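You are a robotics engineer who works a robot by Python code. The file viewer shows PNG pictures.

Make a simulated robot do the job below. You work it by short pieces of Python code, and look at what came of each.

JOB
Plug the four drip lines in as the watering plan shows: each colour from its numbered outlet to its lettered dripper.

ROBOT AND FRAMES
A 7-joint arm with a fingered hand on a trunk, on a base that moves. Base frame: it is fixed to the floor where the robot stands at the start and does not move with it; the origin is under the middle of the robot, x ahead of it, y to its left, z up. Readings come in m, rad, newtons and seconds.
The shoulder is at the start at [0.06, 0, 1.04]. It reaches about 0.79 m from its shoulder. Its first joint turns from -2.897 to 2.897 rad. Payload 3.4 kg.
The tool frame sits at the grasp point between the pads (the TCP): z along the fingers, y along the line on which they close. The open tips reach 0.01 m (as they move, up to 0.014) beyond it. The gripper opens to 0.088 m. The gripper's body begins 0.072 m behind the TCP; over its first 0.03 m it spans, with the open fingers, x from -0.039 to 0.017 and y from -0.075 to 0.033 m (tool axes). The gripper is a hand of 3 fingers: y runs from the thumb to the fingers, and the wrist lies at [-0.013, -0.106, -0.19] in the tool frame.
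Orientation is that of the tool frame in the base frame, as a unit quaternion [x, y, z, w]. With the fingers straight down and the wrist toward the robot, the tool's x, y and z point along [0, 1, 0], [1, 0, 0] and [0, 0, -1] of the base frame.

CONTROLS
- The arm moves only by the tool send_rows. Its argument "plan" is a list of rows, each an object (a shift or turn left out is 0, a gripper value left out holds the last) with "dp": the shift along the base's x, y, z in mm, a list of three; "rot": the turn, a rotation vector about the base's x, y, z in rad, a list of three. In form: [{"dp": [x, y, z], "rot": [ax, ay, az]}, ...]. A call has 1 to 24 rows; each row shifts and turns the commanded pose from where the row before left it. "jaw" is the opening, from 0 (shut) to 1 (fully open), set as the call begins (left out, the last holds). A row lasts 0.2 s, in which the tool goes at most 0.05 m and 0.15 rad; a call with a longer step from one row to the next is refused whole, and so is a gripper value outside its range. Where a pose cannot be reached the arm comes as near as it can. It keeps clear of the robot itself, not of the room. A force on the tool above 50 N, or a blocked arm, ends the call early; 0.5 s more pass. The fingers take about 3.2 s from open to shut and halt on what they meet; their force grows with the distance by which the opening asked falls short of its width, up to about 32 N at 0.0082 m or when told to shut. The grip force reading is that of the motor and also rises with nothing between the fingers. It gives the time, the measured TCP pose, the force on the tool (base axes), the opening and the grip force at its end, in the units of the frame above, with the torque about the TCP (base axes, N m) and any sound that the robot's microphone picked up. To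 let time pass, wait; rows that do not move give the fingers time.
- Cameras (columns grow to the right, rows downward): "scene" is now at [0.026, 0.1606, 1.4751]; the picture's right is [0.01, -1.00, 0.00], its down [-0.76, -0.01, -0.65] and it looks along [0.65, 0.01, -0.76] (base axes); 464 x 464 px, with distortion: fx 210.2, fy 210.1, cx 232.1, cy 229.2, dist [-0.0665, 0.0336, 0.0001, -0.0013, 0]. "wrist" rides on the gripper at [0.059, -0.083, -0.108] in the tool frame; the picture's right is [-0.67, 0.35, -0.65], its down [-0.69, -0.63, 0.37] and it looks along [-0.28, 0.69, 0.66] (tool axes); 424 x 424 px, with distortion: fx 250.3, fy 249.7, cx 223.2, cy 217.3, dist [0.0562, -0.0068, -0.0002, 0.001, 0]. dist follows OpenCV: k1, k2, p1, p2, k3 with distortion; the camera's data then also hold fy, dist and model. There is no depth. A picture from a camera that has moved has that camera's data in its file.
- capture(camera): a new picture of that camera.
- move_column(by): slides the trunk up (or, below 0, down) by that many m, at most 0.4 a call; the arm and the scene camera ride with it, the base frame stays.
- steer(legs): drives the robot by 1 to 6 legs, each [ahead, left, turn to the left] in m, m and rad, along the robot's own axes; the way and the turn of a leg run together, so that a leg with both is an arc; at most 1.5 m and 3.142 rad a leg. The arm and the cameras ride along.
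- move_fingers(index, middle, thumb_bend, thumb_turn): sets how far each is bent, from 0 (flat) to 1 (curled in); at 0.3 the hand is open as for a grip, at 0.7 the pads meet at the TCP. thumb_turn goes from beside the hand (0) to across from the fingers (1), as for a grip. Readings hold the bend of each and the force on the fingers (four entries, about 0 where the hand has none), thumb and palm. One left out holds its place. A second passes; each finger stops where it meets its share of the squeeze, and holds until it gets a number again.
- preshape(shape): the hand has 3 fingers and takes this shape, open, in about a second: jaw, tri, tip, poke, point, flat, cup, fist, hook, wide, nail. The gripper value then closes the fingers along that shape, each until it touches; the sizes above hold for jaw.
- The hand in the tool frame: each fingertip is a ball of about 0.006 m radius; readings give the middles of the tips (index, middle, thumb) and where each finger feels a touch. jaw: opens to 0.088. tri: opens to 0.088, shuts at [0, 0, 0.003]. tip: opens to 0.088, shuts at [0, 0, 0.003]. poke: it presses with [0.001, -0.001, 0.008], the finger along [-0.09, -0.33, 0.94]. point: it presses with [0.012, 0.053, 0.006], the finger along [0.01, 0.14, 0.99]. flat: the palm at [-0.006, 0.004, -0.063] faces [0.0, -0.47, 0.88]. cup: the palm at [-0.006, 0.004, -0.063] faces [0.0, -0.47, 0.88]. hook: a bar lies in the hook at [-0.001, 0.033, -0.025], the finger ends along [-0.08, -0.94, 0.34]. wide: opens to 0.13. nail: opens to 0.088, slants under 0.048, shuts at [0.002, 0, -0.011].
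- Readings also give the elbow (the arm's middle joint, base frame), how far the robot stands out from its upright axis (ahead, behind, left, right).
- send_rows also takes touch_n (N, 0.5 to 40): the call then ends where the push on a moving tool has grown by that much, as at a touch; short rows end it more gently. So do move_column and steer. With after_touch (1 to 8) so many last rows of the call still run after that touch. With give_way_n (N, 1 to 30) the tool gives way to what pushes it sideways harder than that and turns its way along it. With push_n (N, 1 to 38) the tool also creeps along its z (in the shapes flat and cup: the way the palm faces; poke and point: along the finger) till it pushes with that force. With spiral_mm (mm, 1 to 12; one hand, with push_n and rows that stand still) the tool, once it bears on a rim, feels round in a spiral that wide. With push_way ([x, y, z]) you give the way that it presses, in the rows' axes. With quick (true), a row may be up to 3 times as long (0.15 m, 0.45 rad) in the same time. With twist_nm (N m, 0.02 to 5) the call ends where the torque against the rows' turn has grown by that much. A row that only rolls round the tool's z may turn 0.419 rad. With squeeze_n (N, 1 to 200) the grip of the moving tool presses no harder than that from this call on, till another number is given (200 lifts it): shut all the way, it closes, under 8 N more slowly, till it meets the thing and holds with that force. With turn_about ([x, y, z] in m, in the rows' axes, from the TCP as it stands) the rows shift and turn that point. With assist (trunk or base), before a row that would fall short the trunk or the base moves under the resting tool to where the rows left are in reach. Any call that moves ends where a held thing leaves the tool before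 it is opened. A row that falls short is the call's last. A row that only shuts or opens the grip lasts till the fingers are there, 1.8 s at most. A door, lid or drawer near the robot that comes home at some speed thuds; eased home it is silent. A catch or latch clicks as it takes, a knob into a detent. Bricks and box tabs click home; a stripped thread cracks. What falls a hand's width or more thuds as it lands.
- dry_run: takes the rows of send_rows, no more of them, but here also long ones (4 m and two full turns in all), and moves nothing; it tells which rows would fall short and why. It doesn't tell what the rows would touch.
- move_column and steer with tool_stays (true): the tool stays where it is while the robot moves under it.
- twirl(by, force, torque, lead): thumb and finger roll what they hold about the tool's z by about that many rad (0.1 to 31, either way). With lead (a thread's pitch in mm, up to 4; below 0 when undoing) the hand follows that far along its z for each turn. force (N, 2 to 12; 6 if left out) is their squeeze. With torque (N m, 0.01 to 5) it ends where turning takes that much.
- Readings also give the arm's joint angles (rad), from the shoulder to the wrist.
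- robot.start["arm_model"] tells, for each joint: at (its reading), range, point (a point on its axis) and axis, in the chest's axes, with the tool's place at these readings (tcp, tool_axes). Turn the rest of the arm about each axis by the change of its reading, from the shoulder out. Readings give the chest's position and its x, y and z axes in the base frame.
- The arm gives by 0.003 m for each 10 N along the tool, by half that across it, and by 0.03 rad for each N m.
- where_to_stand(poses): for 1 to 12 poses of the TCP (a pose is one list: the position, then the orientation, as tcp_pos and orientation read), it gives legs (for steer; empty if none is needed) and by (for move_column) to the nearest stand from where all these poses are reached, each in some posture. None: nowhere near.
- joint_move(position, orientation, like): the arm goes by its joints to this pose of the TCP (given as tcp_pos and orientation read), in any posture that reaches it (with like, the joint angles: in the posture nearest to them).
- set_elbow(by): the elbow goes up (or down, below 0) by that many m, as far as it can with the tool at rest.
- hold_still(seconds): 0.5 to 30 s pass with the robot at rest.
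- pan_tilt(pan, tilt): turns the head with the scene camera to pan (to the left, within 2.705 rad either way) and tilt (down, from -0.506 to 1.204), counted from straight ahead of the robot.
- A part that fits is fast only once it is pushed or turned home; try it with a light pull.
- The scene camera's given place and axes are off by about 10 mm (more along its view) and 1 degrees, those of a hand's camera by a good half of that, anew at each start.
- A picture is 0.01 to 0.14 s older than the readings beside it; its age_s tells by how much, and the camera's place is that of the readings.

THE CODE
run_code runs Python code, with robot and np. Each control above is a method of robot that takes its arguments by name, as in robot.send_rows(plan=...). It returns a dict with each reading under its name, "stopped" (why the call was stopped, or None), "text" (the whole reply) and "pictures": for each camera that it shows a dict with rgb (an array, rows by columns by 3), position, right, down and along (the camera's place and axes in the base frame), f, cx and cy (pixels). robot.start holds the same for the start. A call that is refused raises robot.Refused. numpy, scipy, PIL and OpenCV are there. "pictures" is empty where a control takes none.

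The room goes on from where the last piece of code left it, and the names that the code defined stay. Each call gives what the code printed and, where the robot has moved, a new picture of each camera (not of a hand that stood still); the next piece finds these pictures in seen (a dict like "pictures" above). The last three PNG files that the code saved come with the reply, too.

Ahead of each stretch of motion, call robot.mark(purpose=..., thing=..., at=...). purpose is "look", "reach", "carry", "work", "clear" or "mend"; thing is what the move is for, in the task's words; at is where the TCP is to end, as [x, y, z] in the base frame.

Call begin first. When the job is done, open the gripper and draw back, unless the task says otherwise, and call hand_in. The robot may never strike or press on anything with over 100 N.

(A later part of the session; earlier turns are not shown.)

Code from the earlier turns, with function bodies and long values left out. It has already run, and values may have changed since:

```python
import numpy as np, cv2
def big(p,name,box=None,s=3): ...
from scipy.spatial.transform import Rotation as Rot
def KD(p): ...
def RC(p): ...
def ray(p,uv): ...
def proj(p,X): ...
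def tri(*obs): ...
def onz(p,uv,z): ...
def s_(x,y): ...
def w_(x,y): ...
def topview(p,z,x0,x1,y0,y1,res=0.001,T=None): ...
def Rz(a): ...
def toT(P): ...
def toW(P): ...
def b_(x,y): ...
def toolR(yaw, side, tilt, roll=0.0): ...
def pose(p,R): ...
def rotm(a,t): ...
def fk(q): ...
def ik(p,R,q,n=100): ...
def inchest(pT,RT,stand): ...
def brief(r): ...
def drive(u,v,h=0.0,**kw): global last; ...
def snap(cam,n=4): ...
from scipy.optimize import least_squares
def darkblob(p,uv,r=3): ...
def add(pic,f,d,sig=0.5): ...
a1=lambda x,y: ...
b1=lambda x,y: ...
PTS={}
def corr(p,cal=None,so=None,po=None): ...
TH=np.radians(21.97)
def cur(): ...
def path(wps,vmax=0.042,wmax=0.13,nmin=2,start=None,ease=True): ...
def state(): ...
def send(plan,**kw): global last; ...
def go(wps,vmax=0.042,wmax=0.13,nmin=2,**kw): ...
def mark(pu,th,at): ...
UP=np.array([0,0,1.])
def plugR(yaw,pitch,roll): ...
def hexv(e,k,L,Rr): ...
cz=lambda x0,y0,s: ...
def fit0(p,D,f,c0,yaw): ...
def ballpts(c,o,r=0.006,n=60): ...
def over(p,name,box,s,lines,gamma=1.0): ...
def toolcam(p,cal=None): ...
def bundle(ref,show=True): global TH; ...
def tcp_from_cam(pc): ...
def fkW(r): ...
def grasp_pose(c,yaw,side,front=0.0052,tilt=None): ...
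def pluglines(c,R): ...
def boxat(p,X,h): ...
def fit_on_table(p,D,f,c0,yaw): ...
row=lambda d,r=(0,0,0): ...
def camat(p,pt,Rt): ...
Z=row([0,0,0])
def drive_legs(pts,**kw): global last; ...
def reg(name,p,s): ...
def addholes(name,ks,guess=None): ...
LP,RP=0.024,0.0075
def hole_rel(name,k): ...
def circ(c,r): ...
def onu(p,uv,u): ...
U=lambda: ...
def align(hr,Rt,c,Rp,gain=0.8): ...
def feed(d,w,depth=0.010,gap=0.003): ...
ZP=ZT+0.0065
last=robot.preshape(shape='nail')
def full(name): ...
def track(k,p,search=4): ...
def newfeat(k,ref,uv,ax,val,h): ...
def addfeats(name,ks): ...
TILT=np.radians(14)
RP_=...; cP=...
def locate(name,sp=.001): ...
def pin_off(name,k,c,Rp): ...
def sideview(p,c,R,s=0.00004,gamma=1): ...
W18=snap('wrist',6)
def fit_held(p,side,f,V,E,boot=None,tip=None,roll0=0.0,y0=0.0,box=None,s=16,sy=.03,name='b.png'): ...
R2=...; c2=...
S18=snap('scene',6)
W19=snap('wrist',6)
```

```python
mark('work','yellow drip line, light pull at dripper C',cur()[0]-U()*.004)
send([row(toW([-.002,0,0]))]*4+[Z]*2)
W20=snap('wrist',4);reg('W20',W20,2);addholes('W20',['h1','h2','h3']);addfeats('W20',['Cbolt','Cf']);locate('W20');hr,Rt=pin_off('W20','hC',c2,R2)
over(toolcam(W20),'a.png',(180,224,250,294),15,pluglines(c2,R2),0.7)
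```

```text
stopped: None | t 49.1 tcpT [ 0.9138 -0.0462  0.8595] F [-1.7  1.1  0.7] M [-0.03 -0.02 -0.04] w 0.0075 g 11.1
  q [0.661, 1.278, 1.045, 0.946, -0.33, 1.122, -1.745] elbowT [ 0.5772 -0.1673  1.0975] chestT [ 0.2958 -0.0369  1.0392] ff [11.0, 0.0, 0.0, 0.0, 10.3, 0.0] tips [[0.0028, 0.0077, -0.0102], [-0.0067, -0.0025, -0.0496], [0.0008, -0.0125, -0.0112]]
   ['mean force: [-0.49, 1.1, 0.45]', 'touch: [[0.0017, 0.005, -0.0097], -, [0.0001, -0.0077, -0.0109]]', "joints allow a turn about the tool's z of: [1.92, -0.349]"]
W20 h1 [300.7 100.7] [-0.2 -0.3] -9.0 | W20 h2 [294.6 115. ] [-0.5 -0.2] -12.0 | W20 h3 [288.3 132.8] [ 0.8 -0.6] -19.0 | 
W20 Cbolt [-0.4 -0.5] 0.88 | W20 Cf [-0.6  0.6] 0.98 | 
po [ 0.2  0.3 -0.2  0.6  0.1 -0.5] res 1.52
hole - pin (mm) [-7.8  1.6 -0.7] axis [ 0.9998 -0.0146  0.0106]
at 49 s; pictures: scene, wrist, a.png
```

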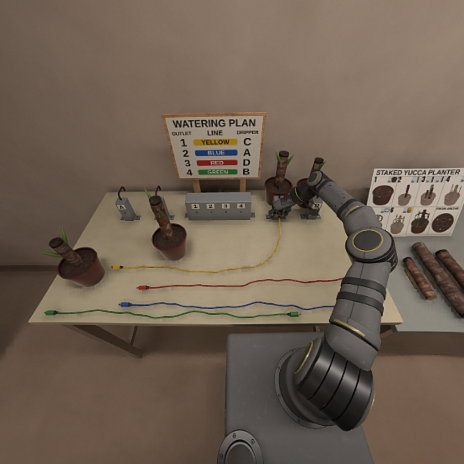

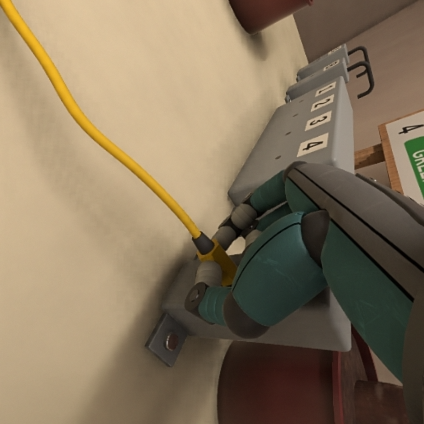

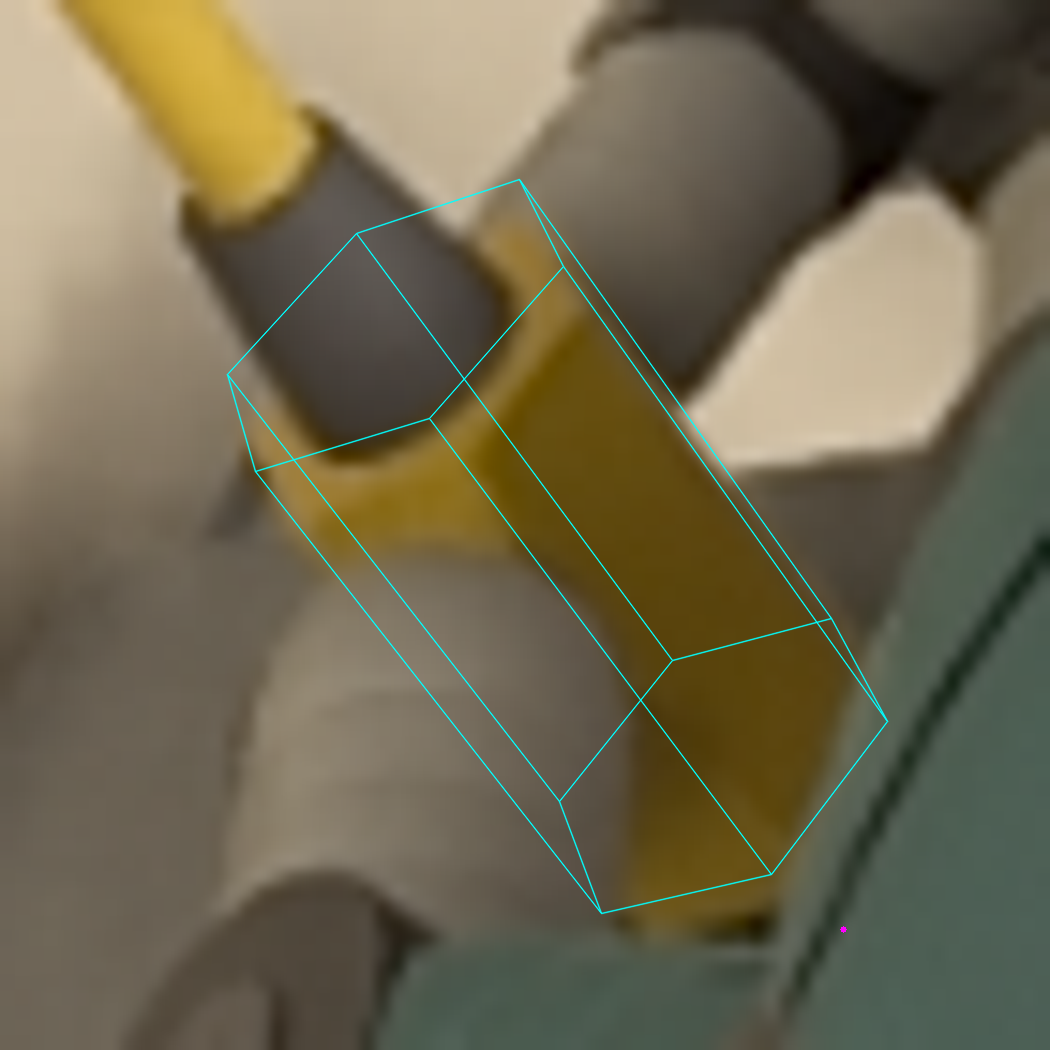

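```python
send([row(toW([-.001,0,0]))]*2+[Z]*2)
mf=toT(last['mean force']);print('pull',mf)
NT=np.array([.0028,-0.001,-.0105])
def nail_pose(c,yaw,side,back=0.004,tilt=None):
    R=toolR(yaw,side,TILT if tilt is None else tilt);a=plugR(yaw,0,0)[:,0]
    return np.array(c)-a*back-R@NT,R
if mf[0]>1.5:
    p,R=cur();mark('clear','yellow drip line at dripper C',p+toW([-.012,0,.035]))
    send([row(toW([.0008,0,0])),Z,Z,row(toW([-.002,0,.005])),row(toW([-.004,0,.012])),row(toW([-.007,0,.018]))],jaw=0.29)
    cr=np.r_[PTS['rR'][:2],ZP];pg,Rg=nail_pose(cr,TH+np.radians(-87.3),-1)
    mark('reach','red drip line, right plug',pg)
    go([(toW([.80,-.17,.90]),toolR(TH-.7,-1,TILT)),(pg+.028*UP,Rg)],vmax=.04,wmax=.14)
    W21=snap('wrist',6);pc=corr(W21);bx=boxat(pc,cr,40);print(bx);over(pc,'a.png',bx,12,pluglines(cr,plugR(TH+np.radians(-87.3),0,0)));over(pc,'b.png',bx,12,[])
    S21=snap('scene',4);big(S21,'c.png',(30,150,380,340),3.5)
```

```text
stopped: None | t 50.5 tcpT [ 0.9124 -0.0449  0.8581] F [2.4 0.1 0.6] M [-0.    0.04  0.02] w 0.0067 g 24.1
  q [0.668, 1.274, 1.045, 0.962, -0.328, 1.117, -1.744] elbowT [ 0.5745 -0.1715  1.1011] chestT [ 0.2962 -0.037   1.0392] ff [20.4, 0.0, 0.1, 0.0, 20.3, 0.0] tips [[0.0039, 0.0081, -0.0111], [-0.008, -0.0024, -0.049], [0.001, -0.0125, -0.0117]]
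   ['mean force: [3.25, 0.72, 0.48]', 'touch: [[0.0014, 0.0038, -0.0074], -, [0.0003, -0.0091, -0.0111]]', "joints allow a turn about the tool's z of: [1.92, -0.349]"]
pull [ 3.2934 -0.484   0.48  ]
stopped: None | t 53.0 tcpT [ 0.8997 -0.0444  0.8935] F [-0.2  0.3  0.9] M [-0.03 -0.03  0.  ] w 0.025 g 0.1
  q [0.731, 1.176, 1.073, 1.066, -0.302, 1.121, -1.707] elbowT [ 0.5599 -0.1743  1.1265] chestT [ 0.2958 -0.037   1.0392] ff [0.0, 0.1, 0.0, 0.0, 0.0, 0.0] tips [[0.0004, 0.0182, -0.01], [-0.0076, -0.0032, -0.0394], [0.0006, -0.0197, -0.0119]]
   ["joints allow a turn about the tool's z of: [1.745, -0.524]"]
stopped: None | t 56.7 tcpT [ 0.6591 -0.3203  0.8463] F [ 0.4 -0.1  0.2] M [0.   0.   0.01] w 0.025 g 0.1
  q [1.827, 0.574, 0.979, 2.204, 0.019, 0.072, -1.206] elbowT [ 0.3455 -0.1971  1.2486] chestT [ 0.2955 -0.0374  1.039 ] ff [0.0, 0.0, 0.0, 0.0, 0.0, 0.1] tips [[0.0004, 0.0182, -0.01], [-0.0076, -0.0032, -0.0394], [0.0006, -0.0197, -0.0119]]
   ["joints allow a turn about the tool's z of: [6.283, -3.142]"]
(138, 222, 218, 302)
at 57 s; pictures: scene, wrist, a.png, b.png, c.png
```

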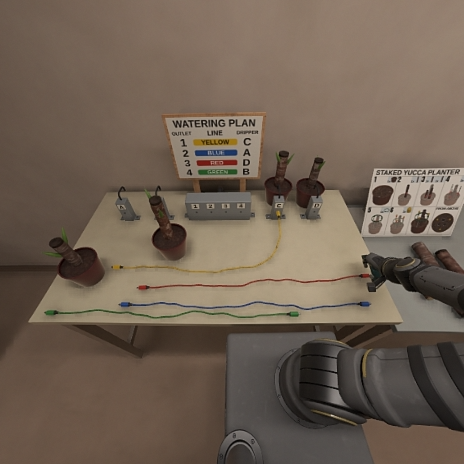

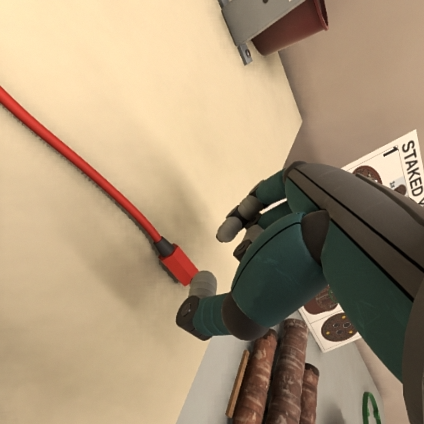

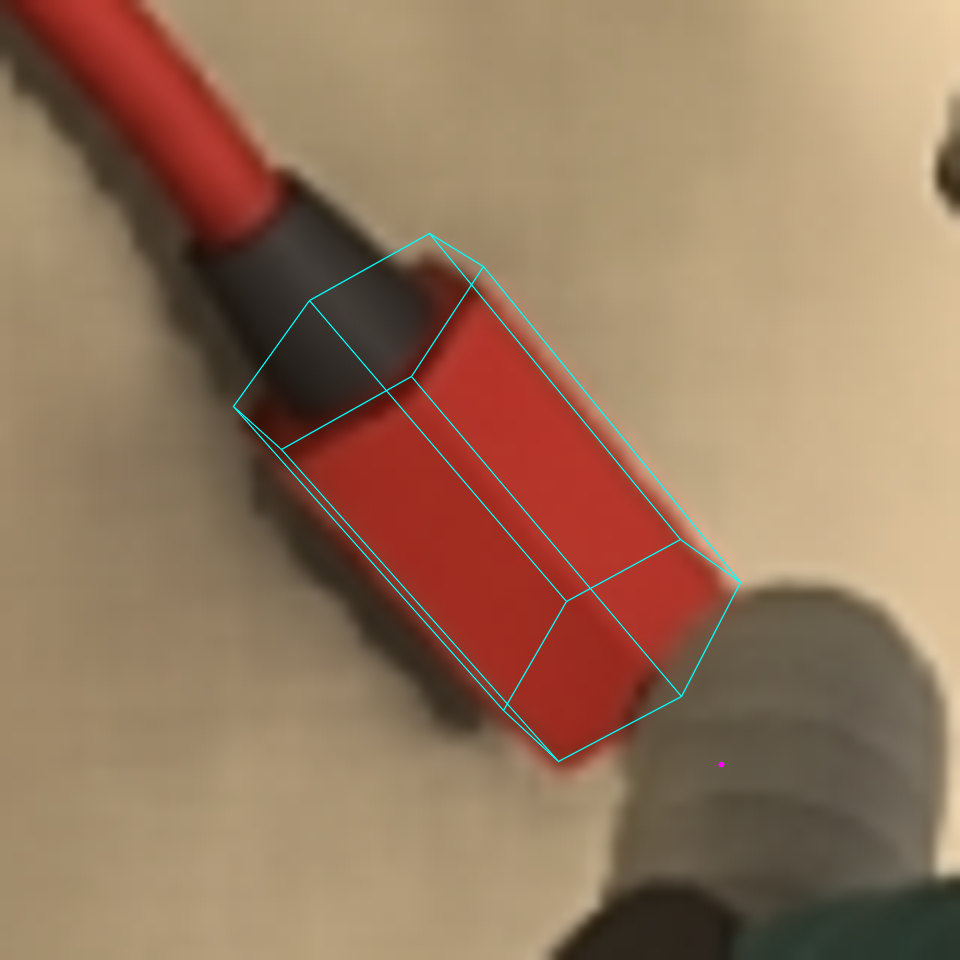

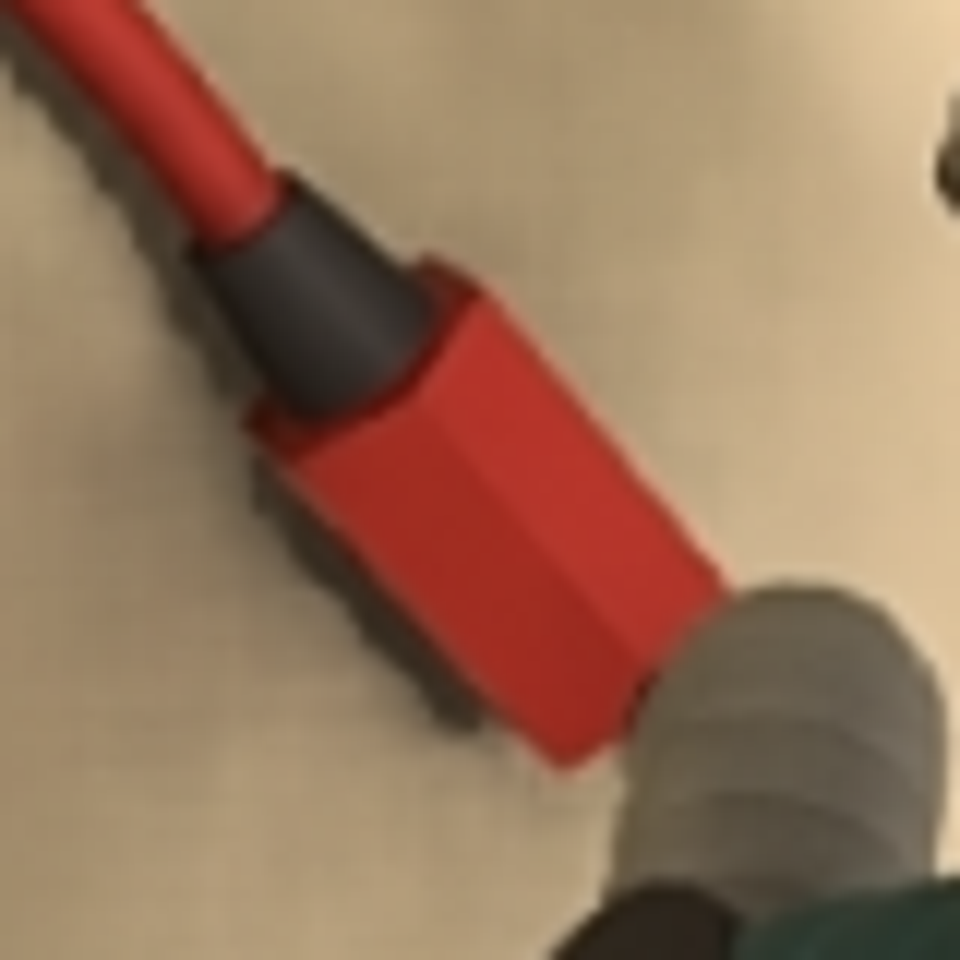

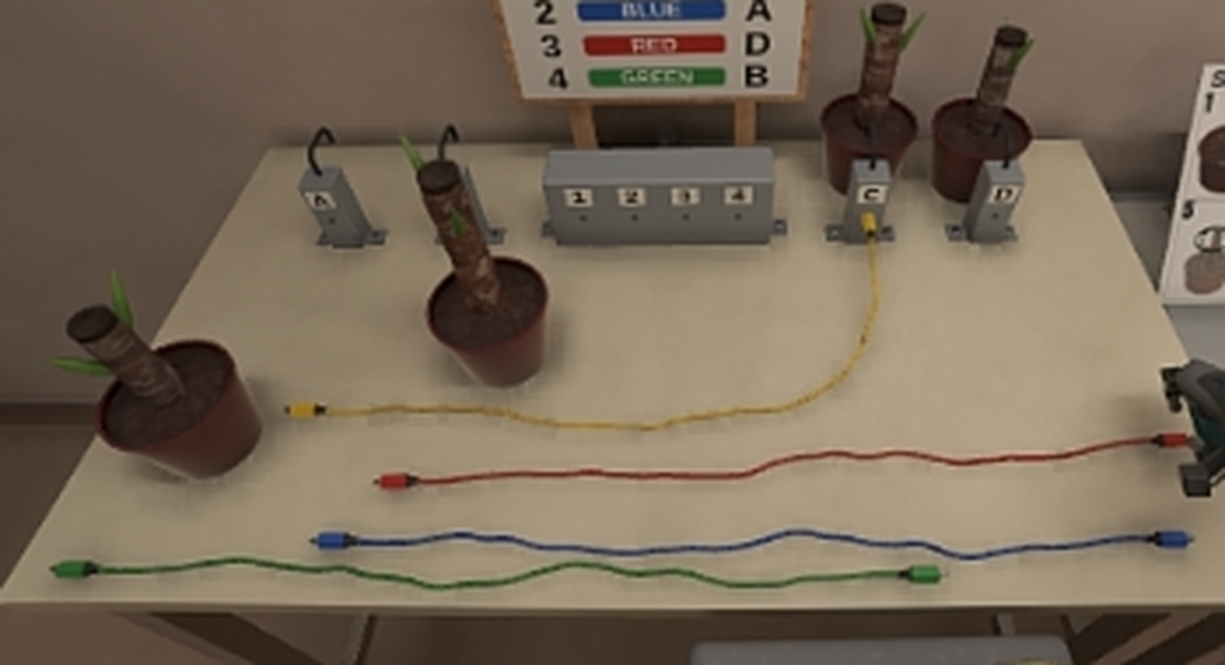

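```python
def pick(p,D,f,yaw0,side,thing,back=0.005,zp=None):
    pc=corr(p);pt,Rt=tcp_from_cam(pc);pz=np.r_[pt[:2],(pt[2]+cur()[0][2])/2];pr=camat(p,pz,Rt)
    c,yw=fit_on_table(pr,D,f,np.r_[pz[:2],zp or ZP-.0004],yaw0)
    pg,Rg=nail_pose(c,yw,side,back);d=pg-pz;w=Rot.from_matrix(Rg@Rt.T).as_rotvec();print('d',toT(d),'w',w)
    assert np.linalg.norm(d[:2])<.012 and np.linalg.norm(w)<.2
    mark('reach',thing,pg)
    dz=d[2]+.002
    send([row([d[0]*b,d[1]*b,dz*a],w*b) for a,b in((.15,.4),(.25,.4),(.25,.2),(.2,0),(.1,0),(.05,0))]+[row([0,0,-.001])]*6,touch_n=2.0)
    assert last['stopped'] and abs(cur()[0][2]-pg[2])<.004
    send([Z]*2,push_n=3,push_way=[0,0,-1])
    send([Z]*4,jaw=0.0,squeeze_n=12,push_n=3,push_way=[0,0,-1])
D={(-1,3):(293,466),(-1,2):(416,397),(-1,1):(484,288),(-1,0):(430,253),(-1,4):(240,428),(1,3):(563,778)}
pick(W21,D,cz(138,222,12),TH-1.52,-1,'red drip line, right plug')
W22=snap('wrist',4);over(toolcam(W22),'a.png',(160,200,290,345),8,[],0.7)
```

```text
plugT [ 0.657  -0.3195  0.8274] yaw -87.0 scale 0.989 rms 0.2
d [-0.001   0.0021 -0.0287] w [-0.0018 -0.0001 -0.0019]
stopped: stopped in row 12: the force on the tool changed by as much as was asked; the commanded pose now lies on the row's line, as far along as the tool got | t 59.8 tcpT [ 0.6581 -0.318   0.816 ] F [-0.5 -0.  -0.1] M [ 0.01 -0.03  0.03] w 0.0265 g 0.0
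  q [1.749, 0.656, 0.883, 2.206, -0.009, -0.019, -1.22] elbowT [ 0.3557 -0.2171  1.2321] chestT [ 0.2955 -0.0374  1.039 ] ff [0.4, 0.0, 0.0, 0.0, 0.0, 0.0] tips [[0.0011, 0.0191, -0.0113], [-0.0076, -0.0032, -0.0394], [0.0006, -0.0197, -0.0119]]
   ['touch: [[0.0042, 0.016, -0.0046], -, -]', "joints allow a turn about the tool's z of: [6.283, -3.142]", "stopped in row 12: the force on the tool changed by as much as was asked; the commanded pose now lies on the row's line, as far along as the tool got"]
stopped: None | t 60.3 tcpT [ 0.6579 -0.3179  0.8164] F [ 0.8 -0.1  2.4] M [-0.   -0.04  0.01] w 0.0257 g 0.0
  q [1.752, 0.656, 0.887, 2.208, -0.01, -0.021, -1.22] elbowT [ 0.3557 -0.2171  1.2321] chestT [ 0.2955 -0.0373  1.039 ] ff [3.1, 0.1, 0.1, 0.0, 0.0, 0.0] tips [[0.0017, 0.0189, -0.01], [-0.0076, -0.0032, -0.0394], [0.0006, -0.0197, -0.0119]]
   ['mean force: [0.39, 0.43, 1.91]', 'touch: [[0.004, 0.0158, -0.0039], -, -]', "joints allow a turn about the tool's z of: [6.283, -3.142]"]
stopped: None | t 62.5 tcpT [ 0.6591 -0.3182  0.8167] F [-1.8 -0.2  2.5] M [0.   0.03 0.01] w 0.0104 g 11.8
  q [1.745, 0.66, 0.88, 2.206, -0.01, -0.023, -1.22] elbowT [ 0.3532 -0.2159  1.2321] chestT [ 0.2952 -0.0373  1.039 ] ff [6.4, 0.0, 0.0, 0.0, 9.0, 0.1] tips [[0.0028, 0.0095, -0.0121], [-0.0076, -0.0019, -0.0491], [0.0015, -0.0131, -0.0119]]
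   ['mean force: [-0.46, -0.26, 2.19]', 'touch: [[0.0019, 0.0051, -0.0128], -, [0.0018, -0.0094, -0.0098]]', "joints allow a turn about the tool's z of: [6.283, -3.142]"]
at 63 s; pictures: scene, wrist, a.png
```

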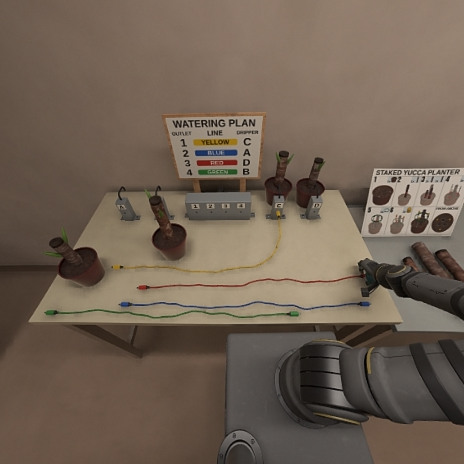

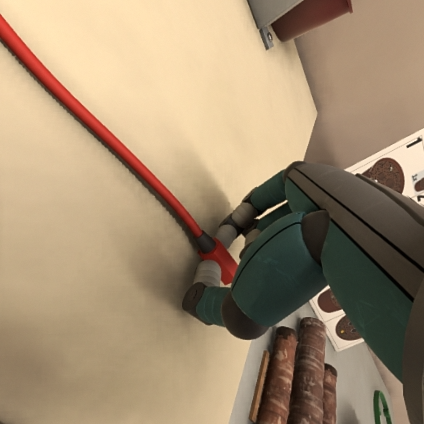

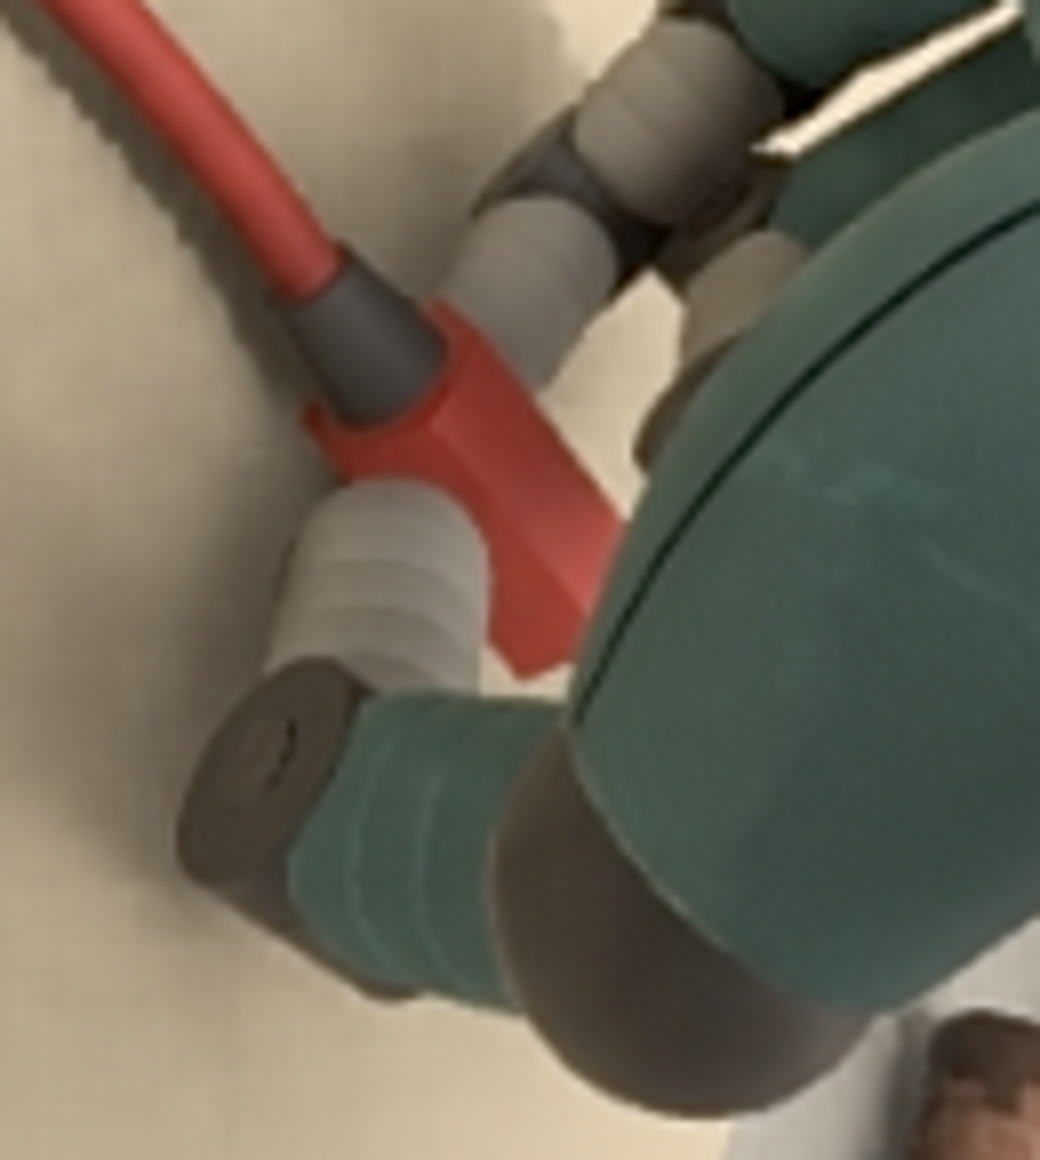

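```python
C0={-1:np.array([-.002,-.0018,-.0100]),1:np.array([.006,-.0018,-.0100])}
def ins_pose(k,side,roll,gap,c=None,Rp=None):
    R=toolR(TH,side,TILT,np.radians(roll));c=C0[side] if c is None else c
    return PTS[k]-U()*(gap+.022)-R@c,R
for g in (.02,.03,.04,.05):
    p_,R_=ins_pose('hD',-1,-35,g);print(g,proj(camat(W22,p_,R_),PTS['hD']))
p,R=cur();pl_,Rl=ins_pose('hD',-1,-35,.045)
wps=[(p+.022*UP,R),(toW([.77,-.27,.862]),toolR(TH-.65,-1,TILT,np.radians(-18))),(pl_,Rl)]
pl=[row([0,0,.003]),row([0,0,.007])]+path(wps,vmax=.025,wmax=.13,start=(p+.01*UP,R));print(len(pl))
print(robot.dry_run(plan=pl+[row(U()*.07)])['text'])
mark('carry','red drip line, to dripper D',ins_pose('hD',-1,-35,0)[0])
send(pl,squeeze_n=16)
W23=snap('wrist',6);over(toolcam(W23),'a.png',(180,224,250,294),15,[],0.7);big(W23,'b.png',None,2.5)
```

```text
0.02 [[251.1324 306.2254]]
0.03 [[258.0219 315.4296]]
0.04 [[264.5787 324.1971]]
0.05 [[270.8292 332.5617]]
17
every row is in reach
fingertips at the last pose, as now bent (base frame): [[0.93, 0.153, 0.862], [0.926, 0.165, 0.9], [0.937, 0.137, 0.875]]
stopped: None | t 67.3 tcpT [ 0.8594 -0.202   0.8584] F [-0.1 -0.2 -1.1] M [0. 0. 0.] w 0.0078 g 7.8
  q [0.801, 0.927, 0.787, 1.342, -0.63, 0.942, -1.677] elbowT [ 0.529  -0.1774  1.1764] chestT [ 0.2961 -0.0372  1.039 ] ff [7.0, 0.0, 0.0, 0.0, 6.7, 0.1] tips [[0.0036, 0.0087, -0.0111], [-0.0072, -0.0013, -0.0499], [0.0032, -0.0128, -0.0106]]
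   ['touch: [[0.0034, 0.0051, -0.011], -, [0.0034, -0.0075, -0.0098]]', "joints allow a turn about the tool's z of: [6.283, -1.745]"]
at 68 s; pictures: scene, wrist, a.png, b.png
```

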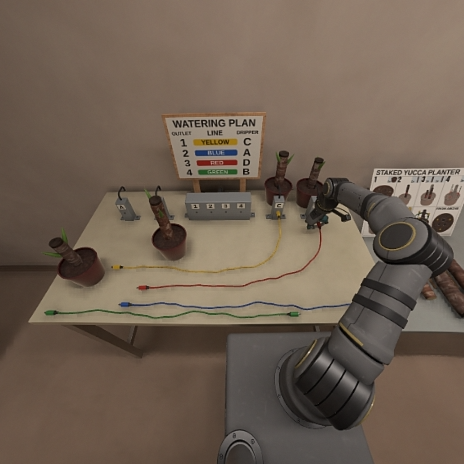

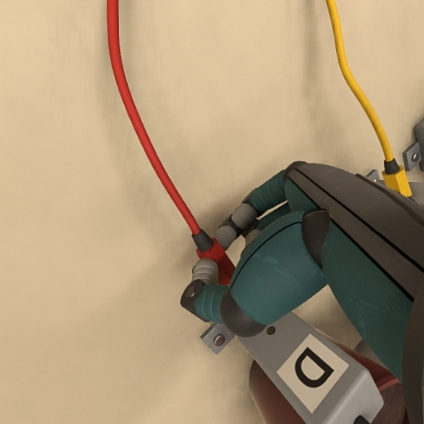

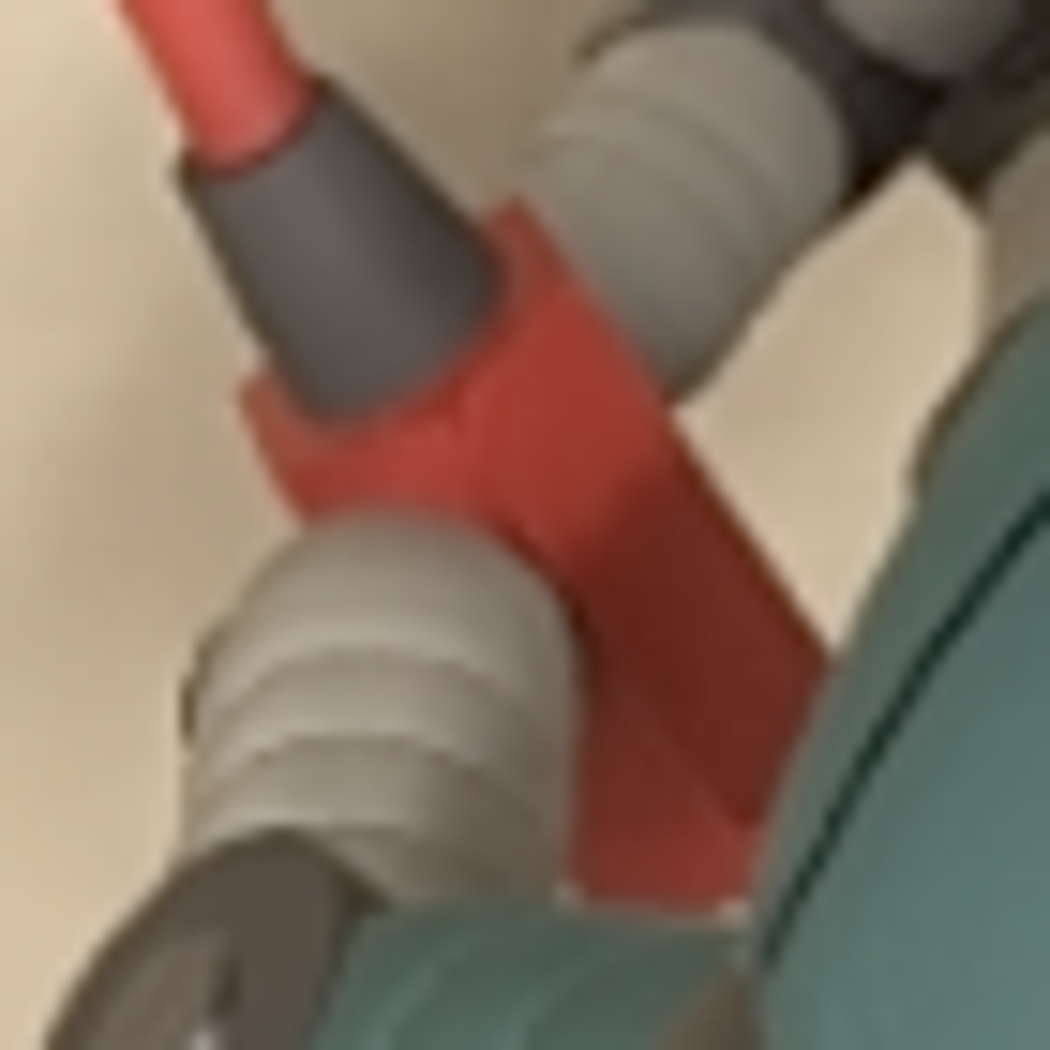

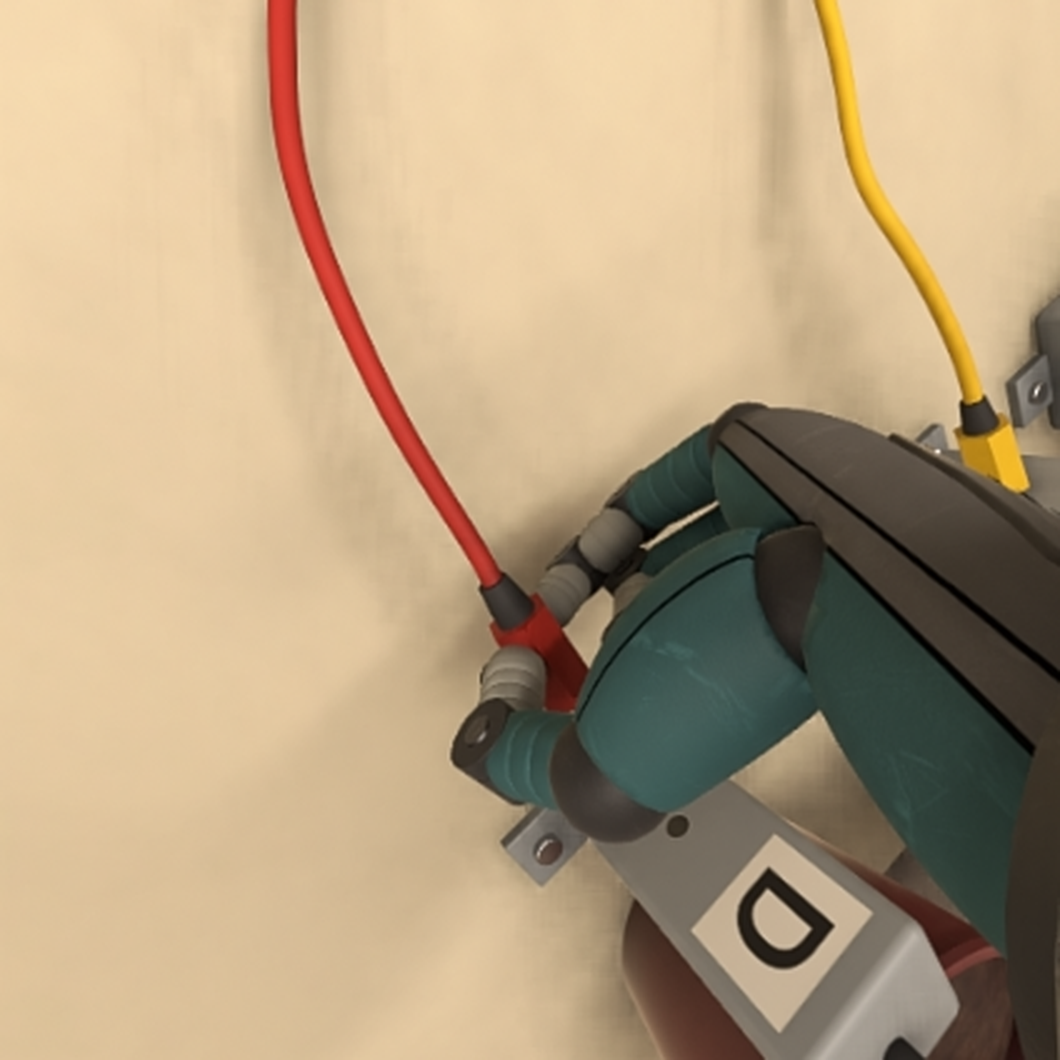

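```python
reg('W23',W23,2);addholes('W23',['hD'],{'hD':(270.5,330)})
bundle(2,['hC','hD','h4'])
f=cz(0,0,2.5);uD=toT(PTS['hD'])[0]
for k,uv in {'Dbr':(692,931),'Dtr':(779,1032),'Dtl':(873,910),'Dbl':(775,834)}.items():
    newfeat(k,'W23',f(*uv),'u',uD-.0003,.0035);print(k,toT(PTS[k]-PTS['hD']))
newfeat('Df','W23',f(503,843),'z',.824,.005);newfeat('Df2','W23',f(541,884),'z',.824,.005)
cP,RP_=fit_held(W23,-1,cz(180,224,15),{(-1,4):(233,395),(-1,3):(283,492),(-1,2):(450,425),(-1,0):(518,195),(1,2):(775,880)},[(1,(672,410)),(1,(830,655)),(3,(570,880)),(2,(745,835))],boot=(247,123),y0=-.0018,roll0=.25,box=(180,224,250,294),s=15)
hr,Rt=pin_off('W23','hD',cP,RP_)
```

```text
W23 hD [270.5 329.6] [-2.2  0.3] -47.0 | 
S7 rms 0.32 [-0.2 -0.1  0.1 -0.2 -0.1 -0. ] [('sBR', array([-0.8, -1.3]))]
W19 rms 0.09 [ 0.2  1.   0.7  2.1 -0.8  0.4] []
W20 rms 0.29 [ 0.   0.3 -0.5  0.2  0.6 -0.8] [('h3', array([-0.7,  0.3]))]
W23 rms 0.06 [ 0.1  0.4  0.3  0.8 -0.6  0.6] []
tips [[0.2, -0.1], [0.6, -0.9], [-0.2, 0.7], [0.1, 1.9], [-1.1, -1.2], [-2.1, -0.1]]
cal {'scene': array([-3.1,  2.6,  3.5, -6.3, -1.1, 21.6]), 'wrist': array([ 6.4,  0.8, -2.4, -6.1, 12.7,  9.8])} [0.4 0.5 0.9 2.  1.7 2.6] TH 20.82 {0: array([-0.6,  0.2, -0.7]), 1: array([ 0. ,  0.3, -1.1]), 2: array([ 0., -0.,  0.])}
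hC [ 0.927  -0.0469  0.8695] [0.6 0.8 0.7]
hD [ 0.9269 -0.1971  0.8694] [1.  0.7 0.8]
h4 [0.9269 0.1033 0.8698] [0.6 0.9 0.7]
Dbr [-0.0003 -0.0152  0.0217]
Dtr [-0.0003 -0.0151  0.0473]
Dtl [-0.0003  0.0152  0.0472]
Dbl [-0.0003  0.0147  0.0216]
held: c [-1.4 -1.7 -9.8] yaw,pitch,roll [-0.8  1.2 15.9] res [-0.7 -0.  -1.1 -0.4  1.   0.7  0.1 -0.2  0.4  0.2 -0.4  0.9 -0.4  0.   0.1 -0.1  0.4 -0.4]
hole - pin (mm) [46.5  1.7  2.3] axis [ 0.9998 -0.0169 -0.0039]
at 68 s; pictures: b.png
```

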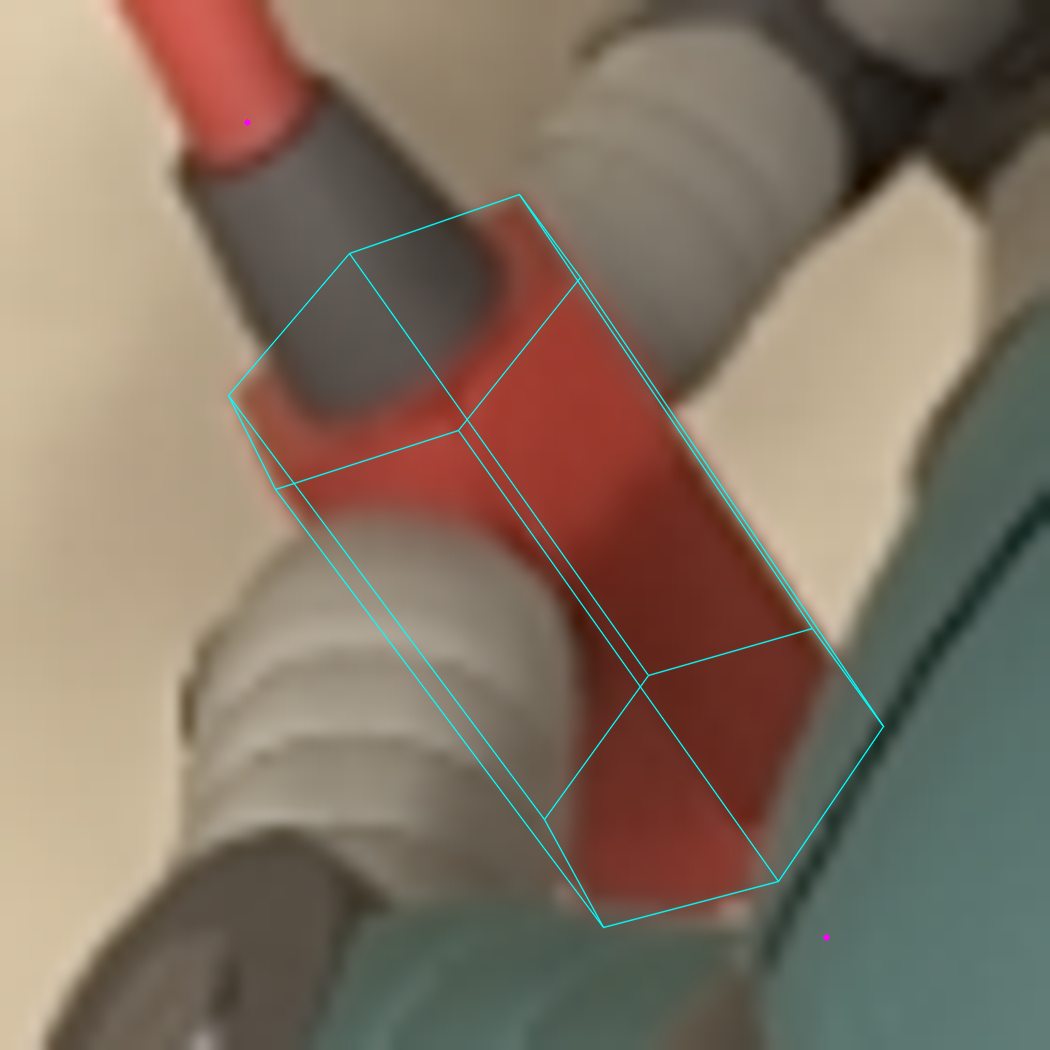

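```python
def to_mouth(hr,Rt,c,Rp,gap=.002,gain=.6):
    d,w=align(hr,Rt,c,Rp,gain);du=d@U();lat=d-du*U();n=max(4,int(np.ceil((du-gap)/.0047))+1)
    a=np.r_[np.ones(n-1),.4];a/=a.sum();b=np.r_[np.ones(n-2),0,0];b/=b.sum()
    return send([row(U()*(du-gap)*x+lat*y,w*y) for x,y in zip(a,b)],touch_n=2.5)
mark('work','red drip line, into dripper D',ins_pose('hD',-1,-35,-.01)[0])
to_mouth(hr,Rt,cP,RP_)
W24=snap('wrist',6);reg('W24',W24,2);addfeats('W24',['Dtr','Df','Df2']);locate('W24');hr,Rt=pin_off('W24','hD',cP,RP_)
over(toolcam(W24),'a.png',(180,224,250,294),15,pluglines(cP,RP_),0.7);over(full('W24'),'b.png',(124,124,424,424),3.5,[np.array([PTS[k]]) for k in ('Dtr','Df','Df2','Dbr','Dtl','hD')])
```

```text
stopped: None | t 70.5 tcpT [ 0.9037 -0.1998  0.8603] F [-0.2 -0.2 -0.3] M [ 0.02 -0.03 -0.03] w 0.0078 g 6.7
  q [0.648, 1.082, 0.761, 1.009, -0.637, 1.077, -1.735] elbowT [ 0.5655 -0.1631  1.1385] chestT [ 0.2958 -0.0386  1.0392] ff [6.7, 0.1, 0.0, 0.0, 6.8, 0.0] tips [[0.0036, 0.0087, -0.0111], [-0.0072, -0.0013, -0.0499], [0.0018, -0.0128, -0.0114]]
   ['touch: [[0.0033, 0.0053, -0.0106], -, [0.0033, -0.0086, -0.0097]]', "joints allow a turn about the tool's z of: [2.269, -0.524]"]
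W24 Dtr [ 1.4 -2. ] 0.95 | W24 Df [ 1.9 -0.1] 0.97 | W24 Df2 [ 1.2 -0.6] 0.99 | 
po [-0.6 -1.3  0.9  0.7  1.1 -0.2] res 0.86
hole - pin (mm) [ 2.6  0.  -0.5] axis [ 0.9999 -0.0099 -0.0028]
at 71 s; pictures: scene, wrist, a.png, b.png
```

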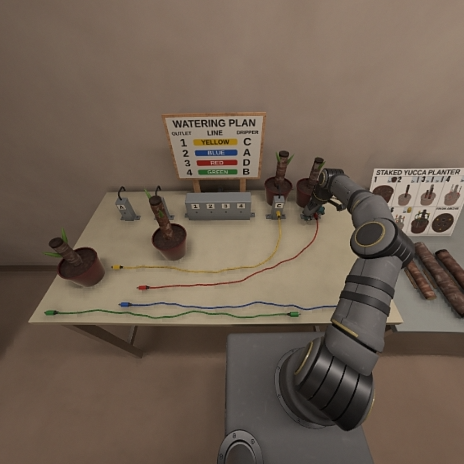

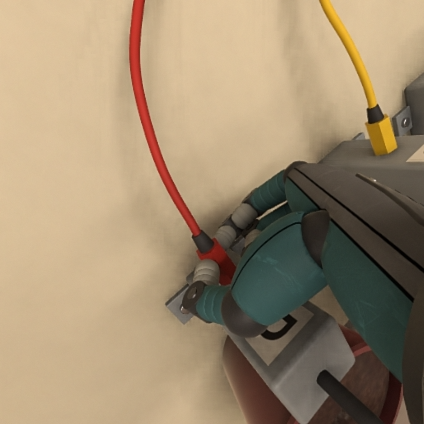

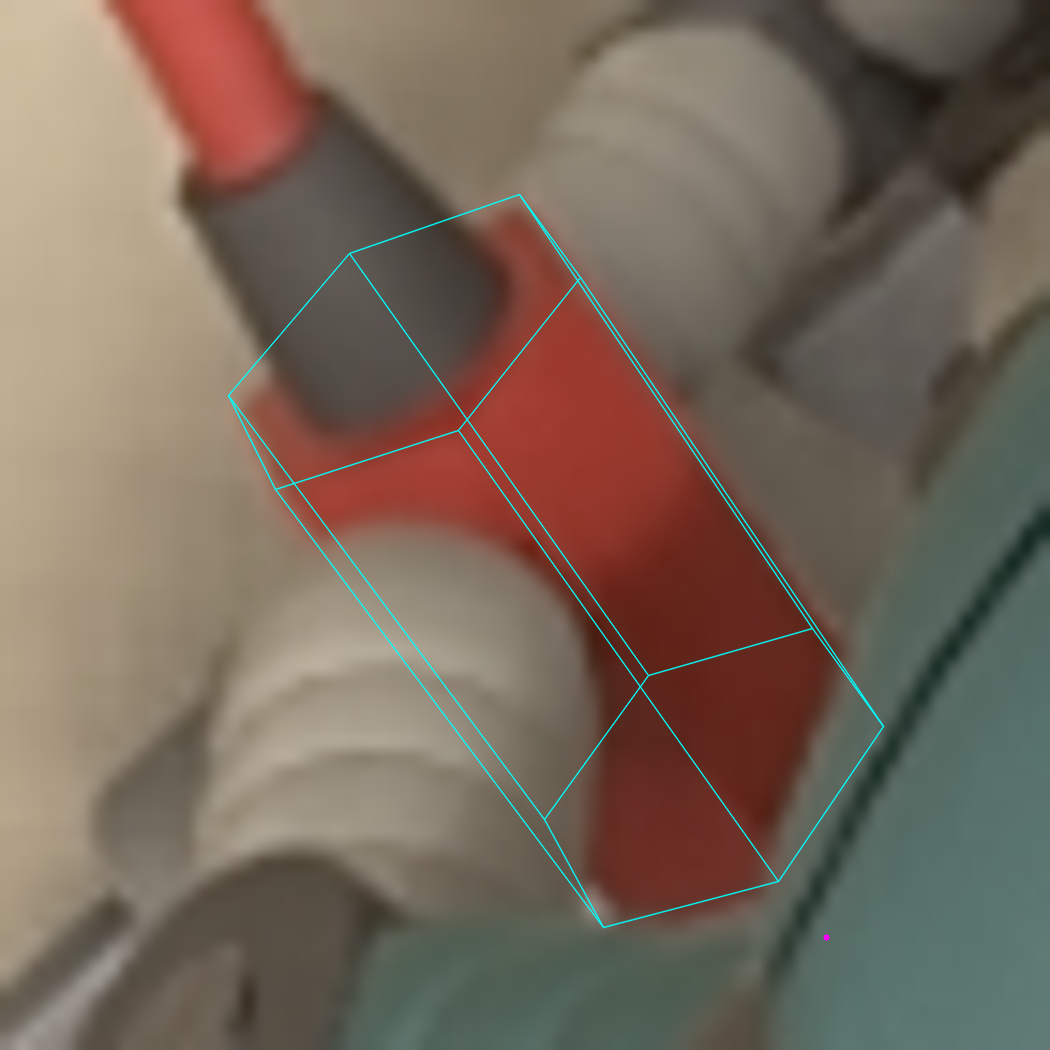

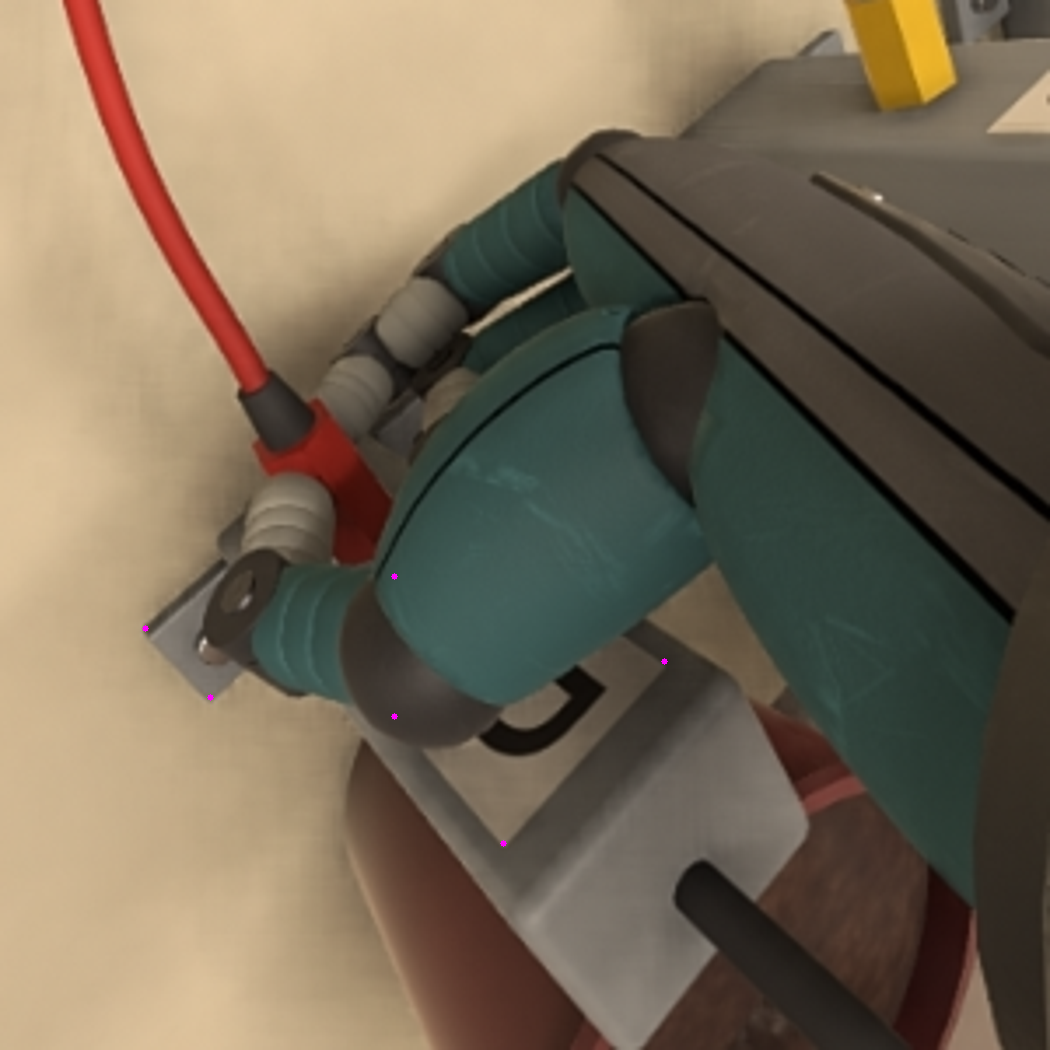

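```python
send([row(toW([.0008,-.0005/2 if i<2 else 0,-.0004/2 if i<2 else 0])) for i in range(11)],touch_n=4.5)
W25=snap('wrist',4);reg('W25',W25,2);addfeats('W25',['Dtr','Df','Df2']);locate('W25');hr,Rt=pin_off('W25','hD',cP,RP_)
over(toolcam(W25),'a.png',(180,224,250,294),15,pluglines(cP,RP_),0.7)
```

```text
stopped: stopped in row 11: the force on the tool changed by as much as was asked; the commanded pose now lies on the row's line, as far along as the tool got | t 77.1 tcpT [ 0.9101 -0.2001  0.8602] F [-2.6  0.9 -1.2] M [ 0.01 -0.07  0.04] w 0.007 g 16.1
  q [0.625, 1.108, 0.757, 0.955, -0.639, 1.094, -1.745] elbowT [ 0.5663 -0.1583  1.1384] chestT [ 0.2956 -0.0386  1.0392] ff [15.3, 0.1, 0.0, 0.0, 14.5, 0.1] tips [[0.0031, 0.0082, -0.0108], [-0.0072, -0.0013, -0.0499], [0.003, -0.0123, -0.0122]]
   ['touch: [[0.0025, 0.0048, -0.0102], -, [0.0026, -0.0076, -0.0111]]', "joints allow a turn about the tool's z of: [2.094, -0.349]", "stopped in row 11: the force on the tool changed by as much as was asked; the commanded pose now lies on the row's line, as far along as the tool got"]
W25 Dtr [ 2.6 -2.8] 0.95 | W25 Df [ 2.2 -0.8] 0.98 | W25 Df2 [ 1.7 -1.5] 0.99 | 
po [-0.  -1.6  0.4  0.4  0.1 -0.4] res 0.83
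hole - pin (mm) [-3.2  0.1 -0.3] axis [ 1.     -0.0087 -0.0014]
at 77 s; pictures: scene, wrist, a.png
```

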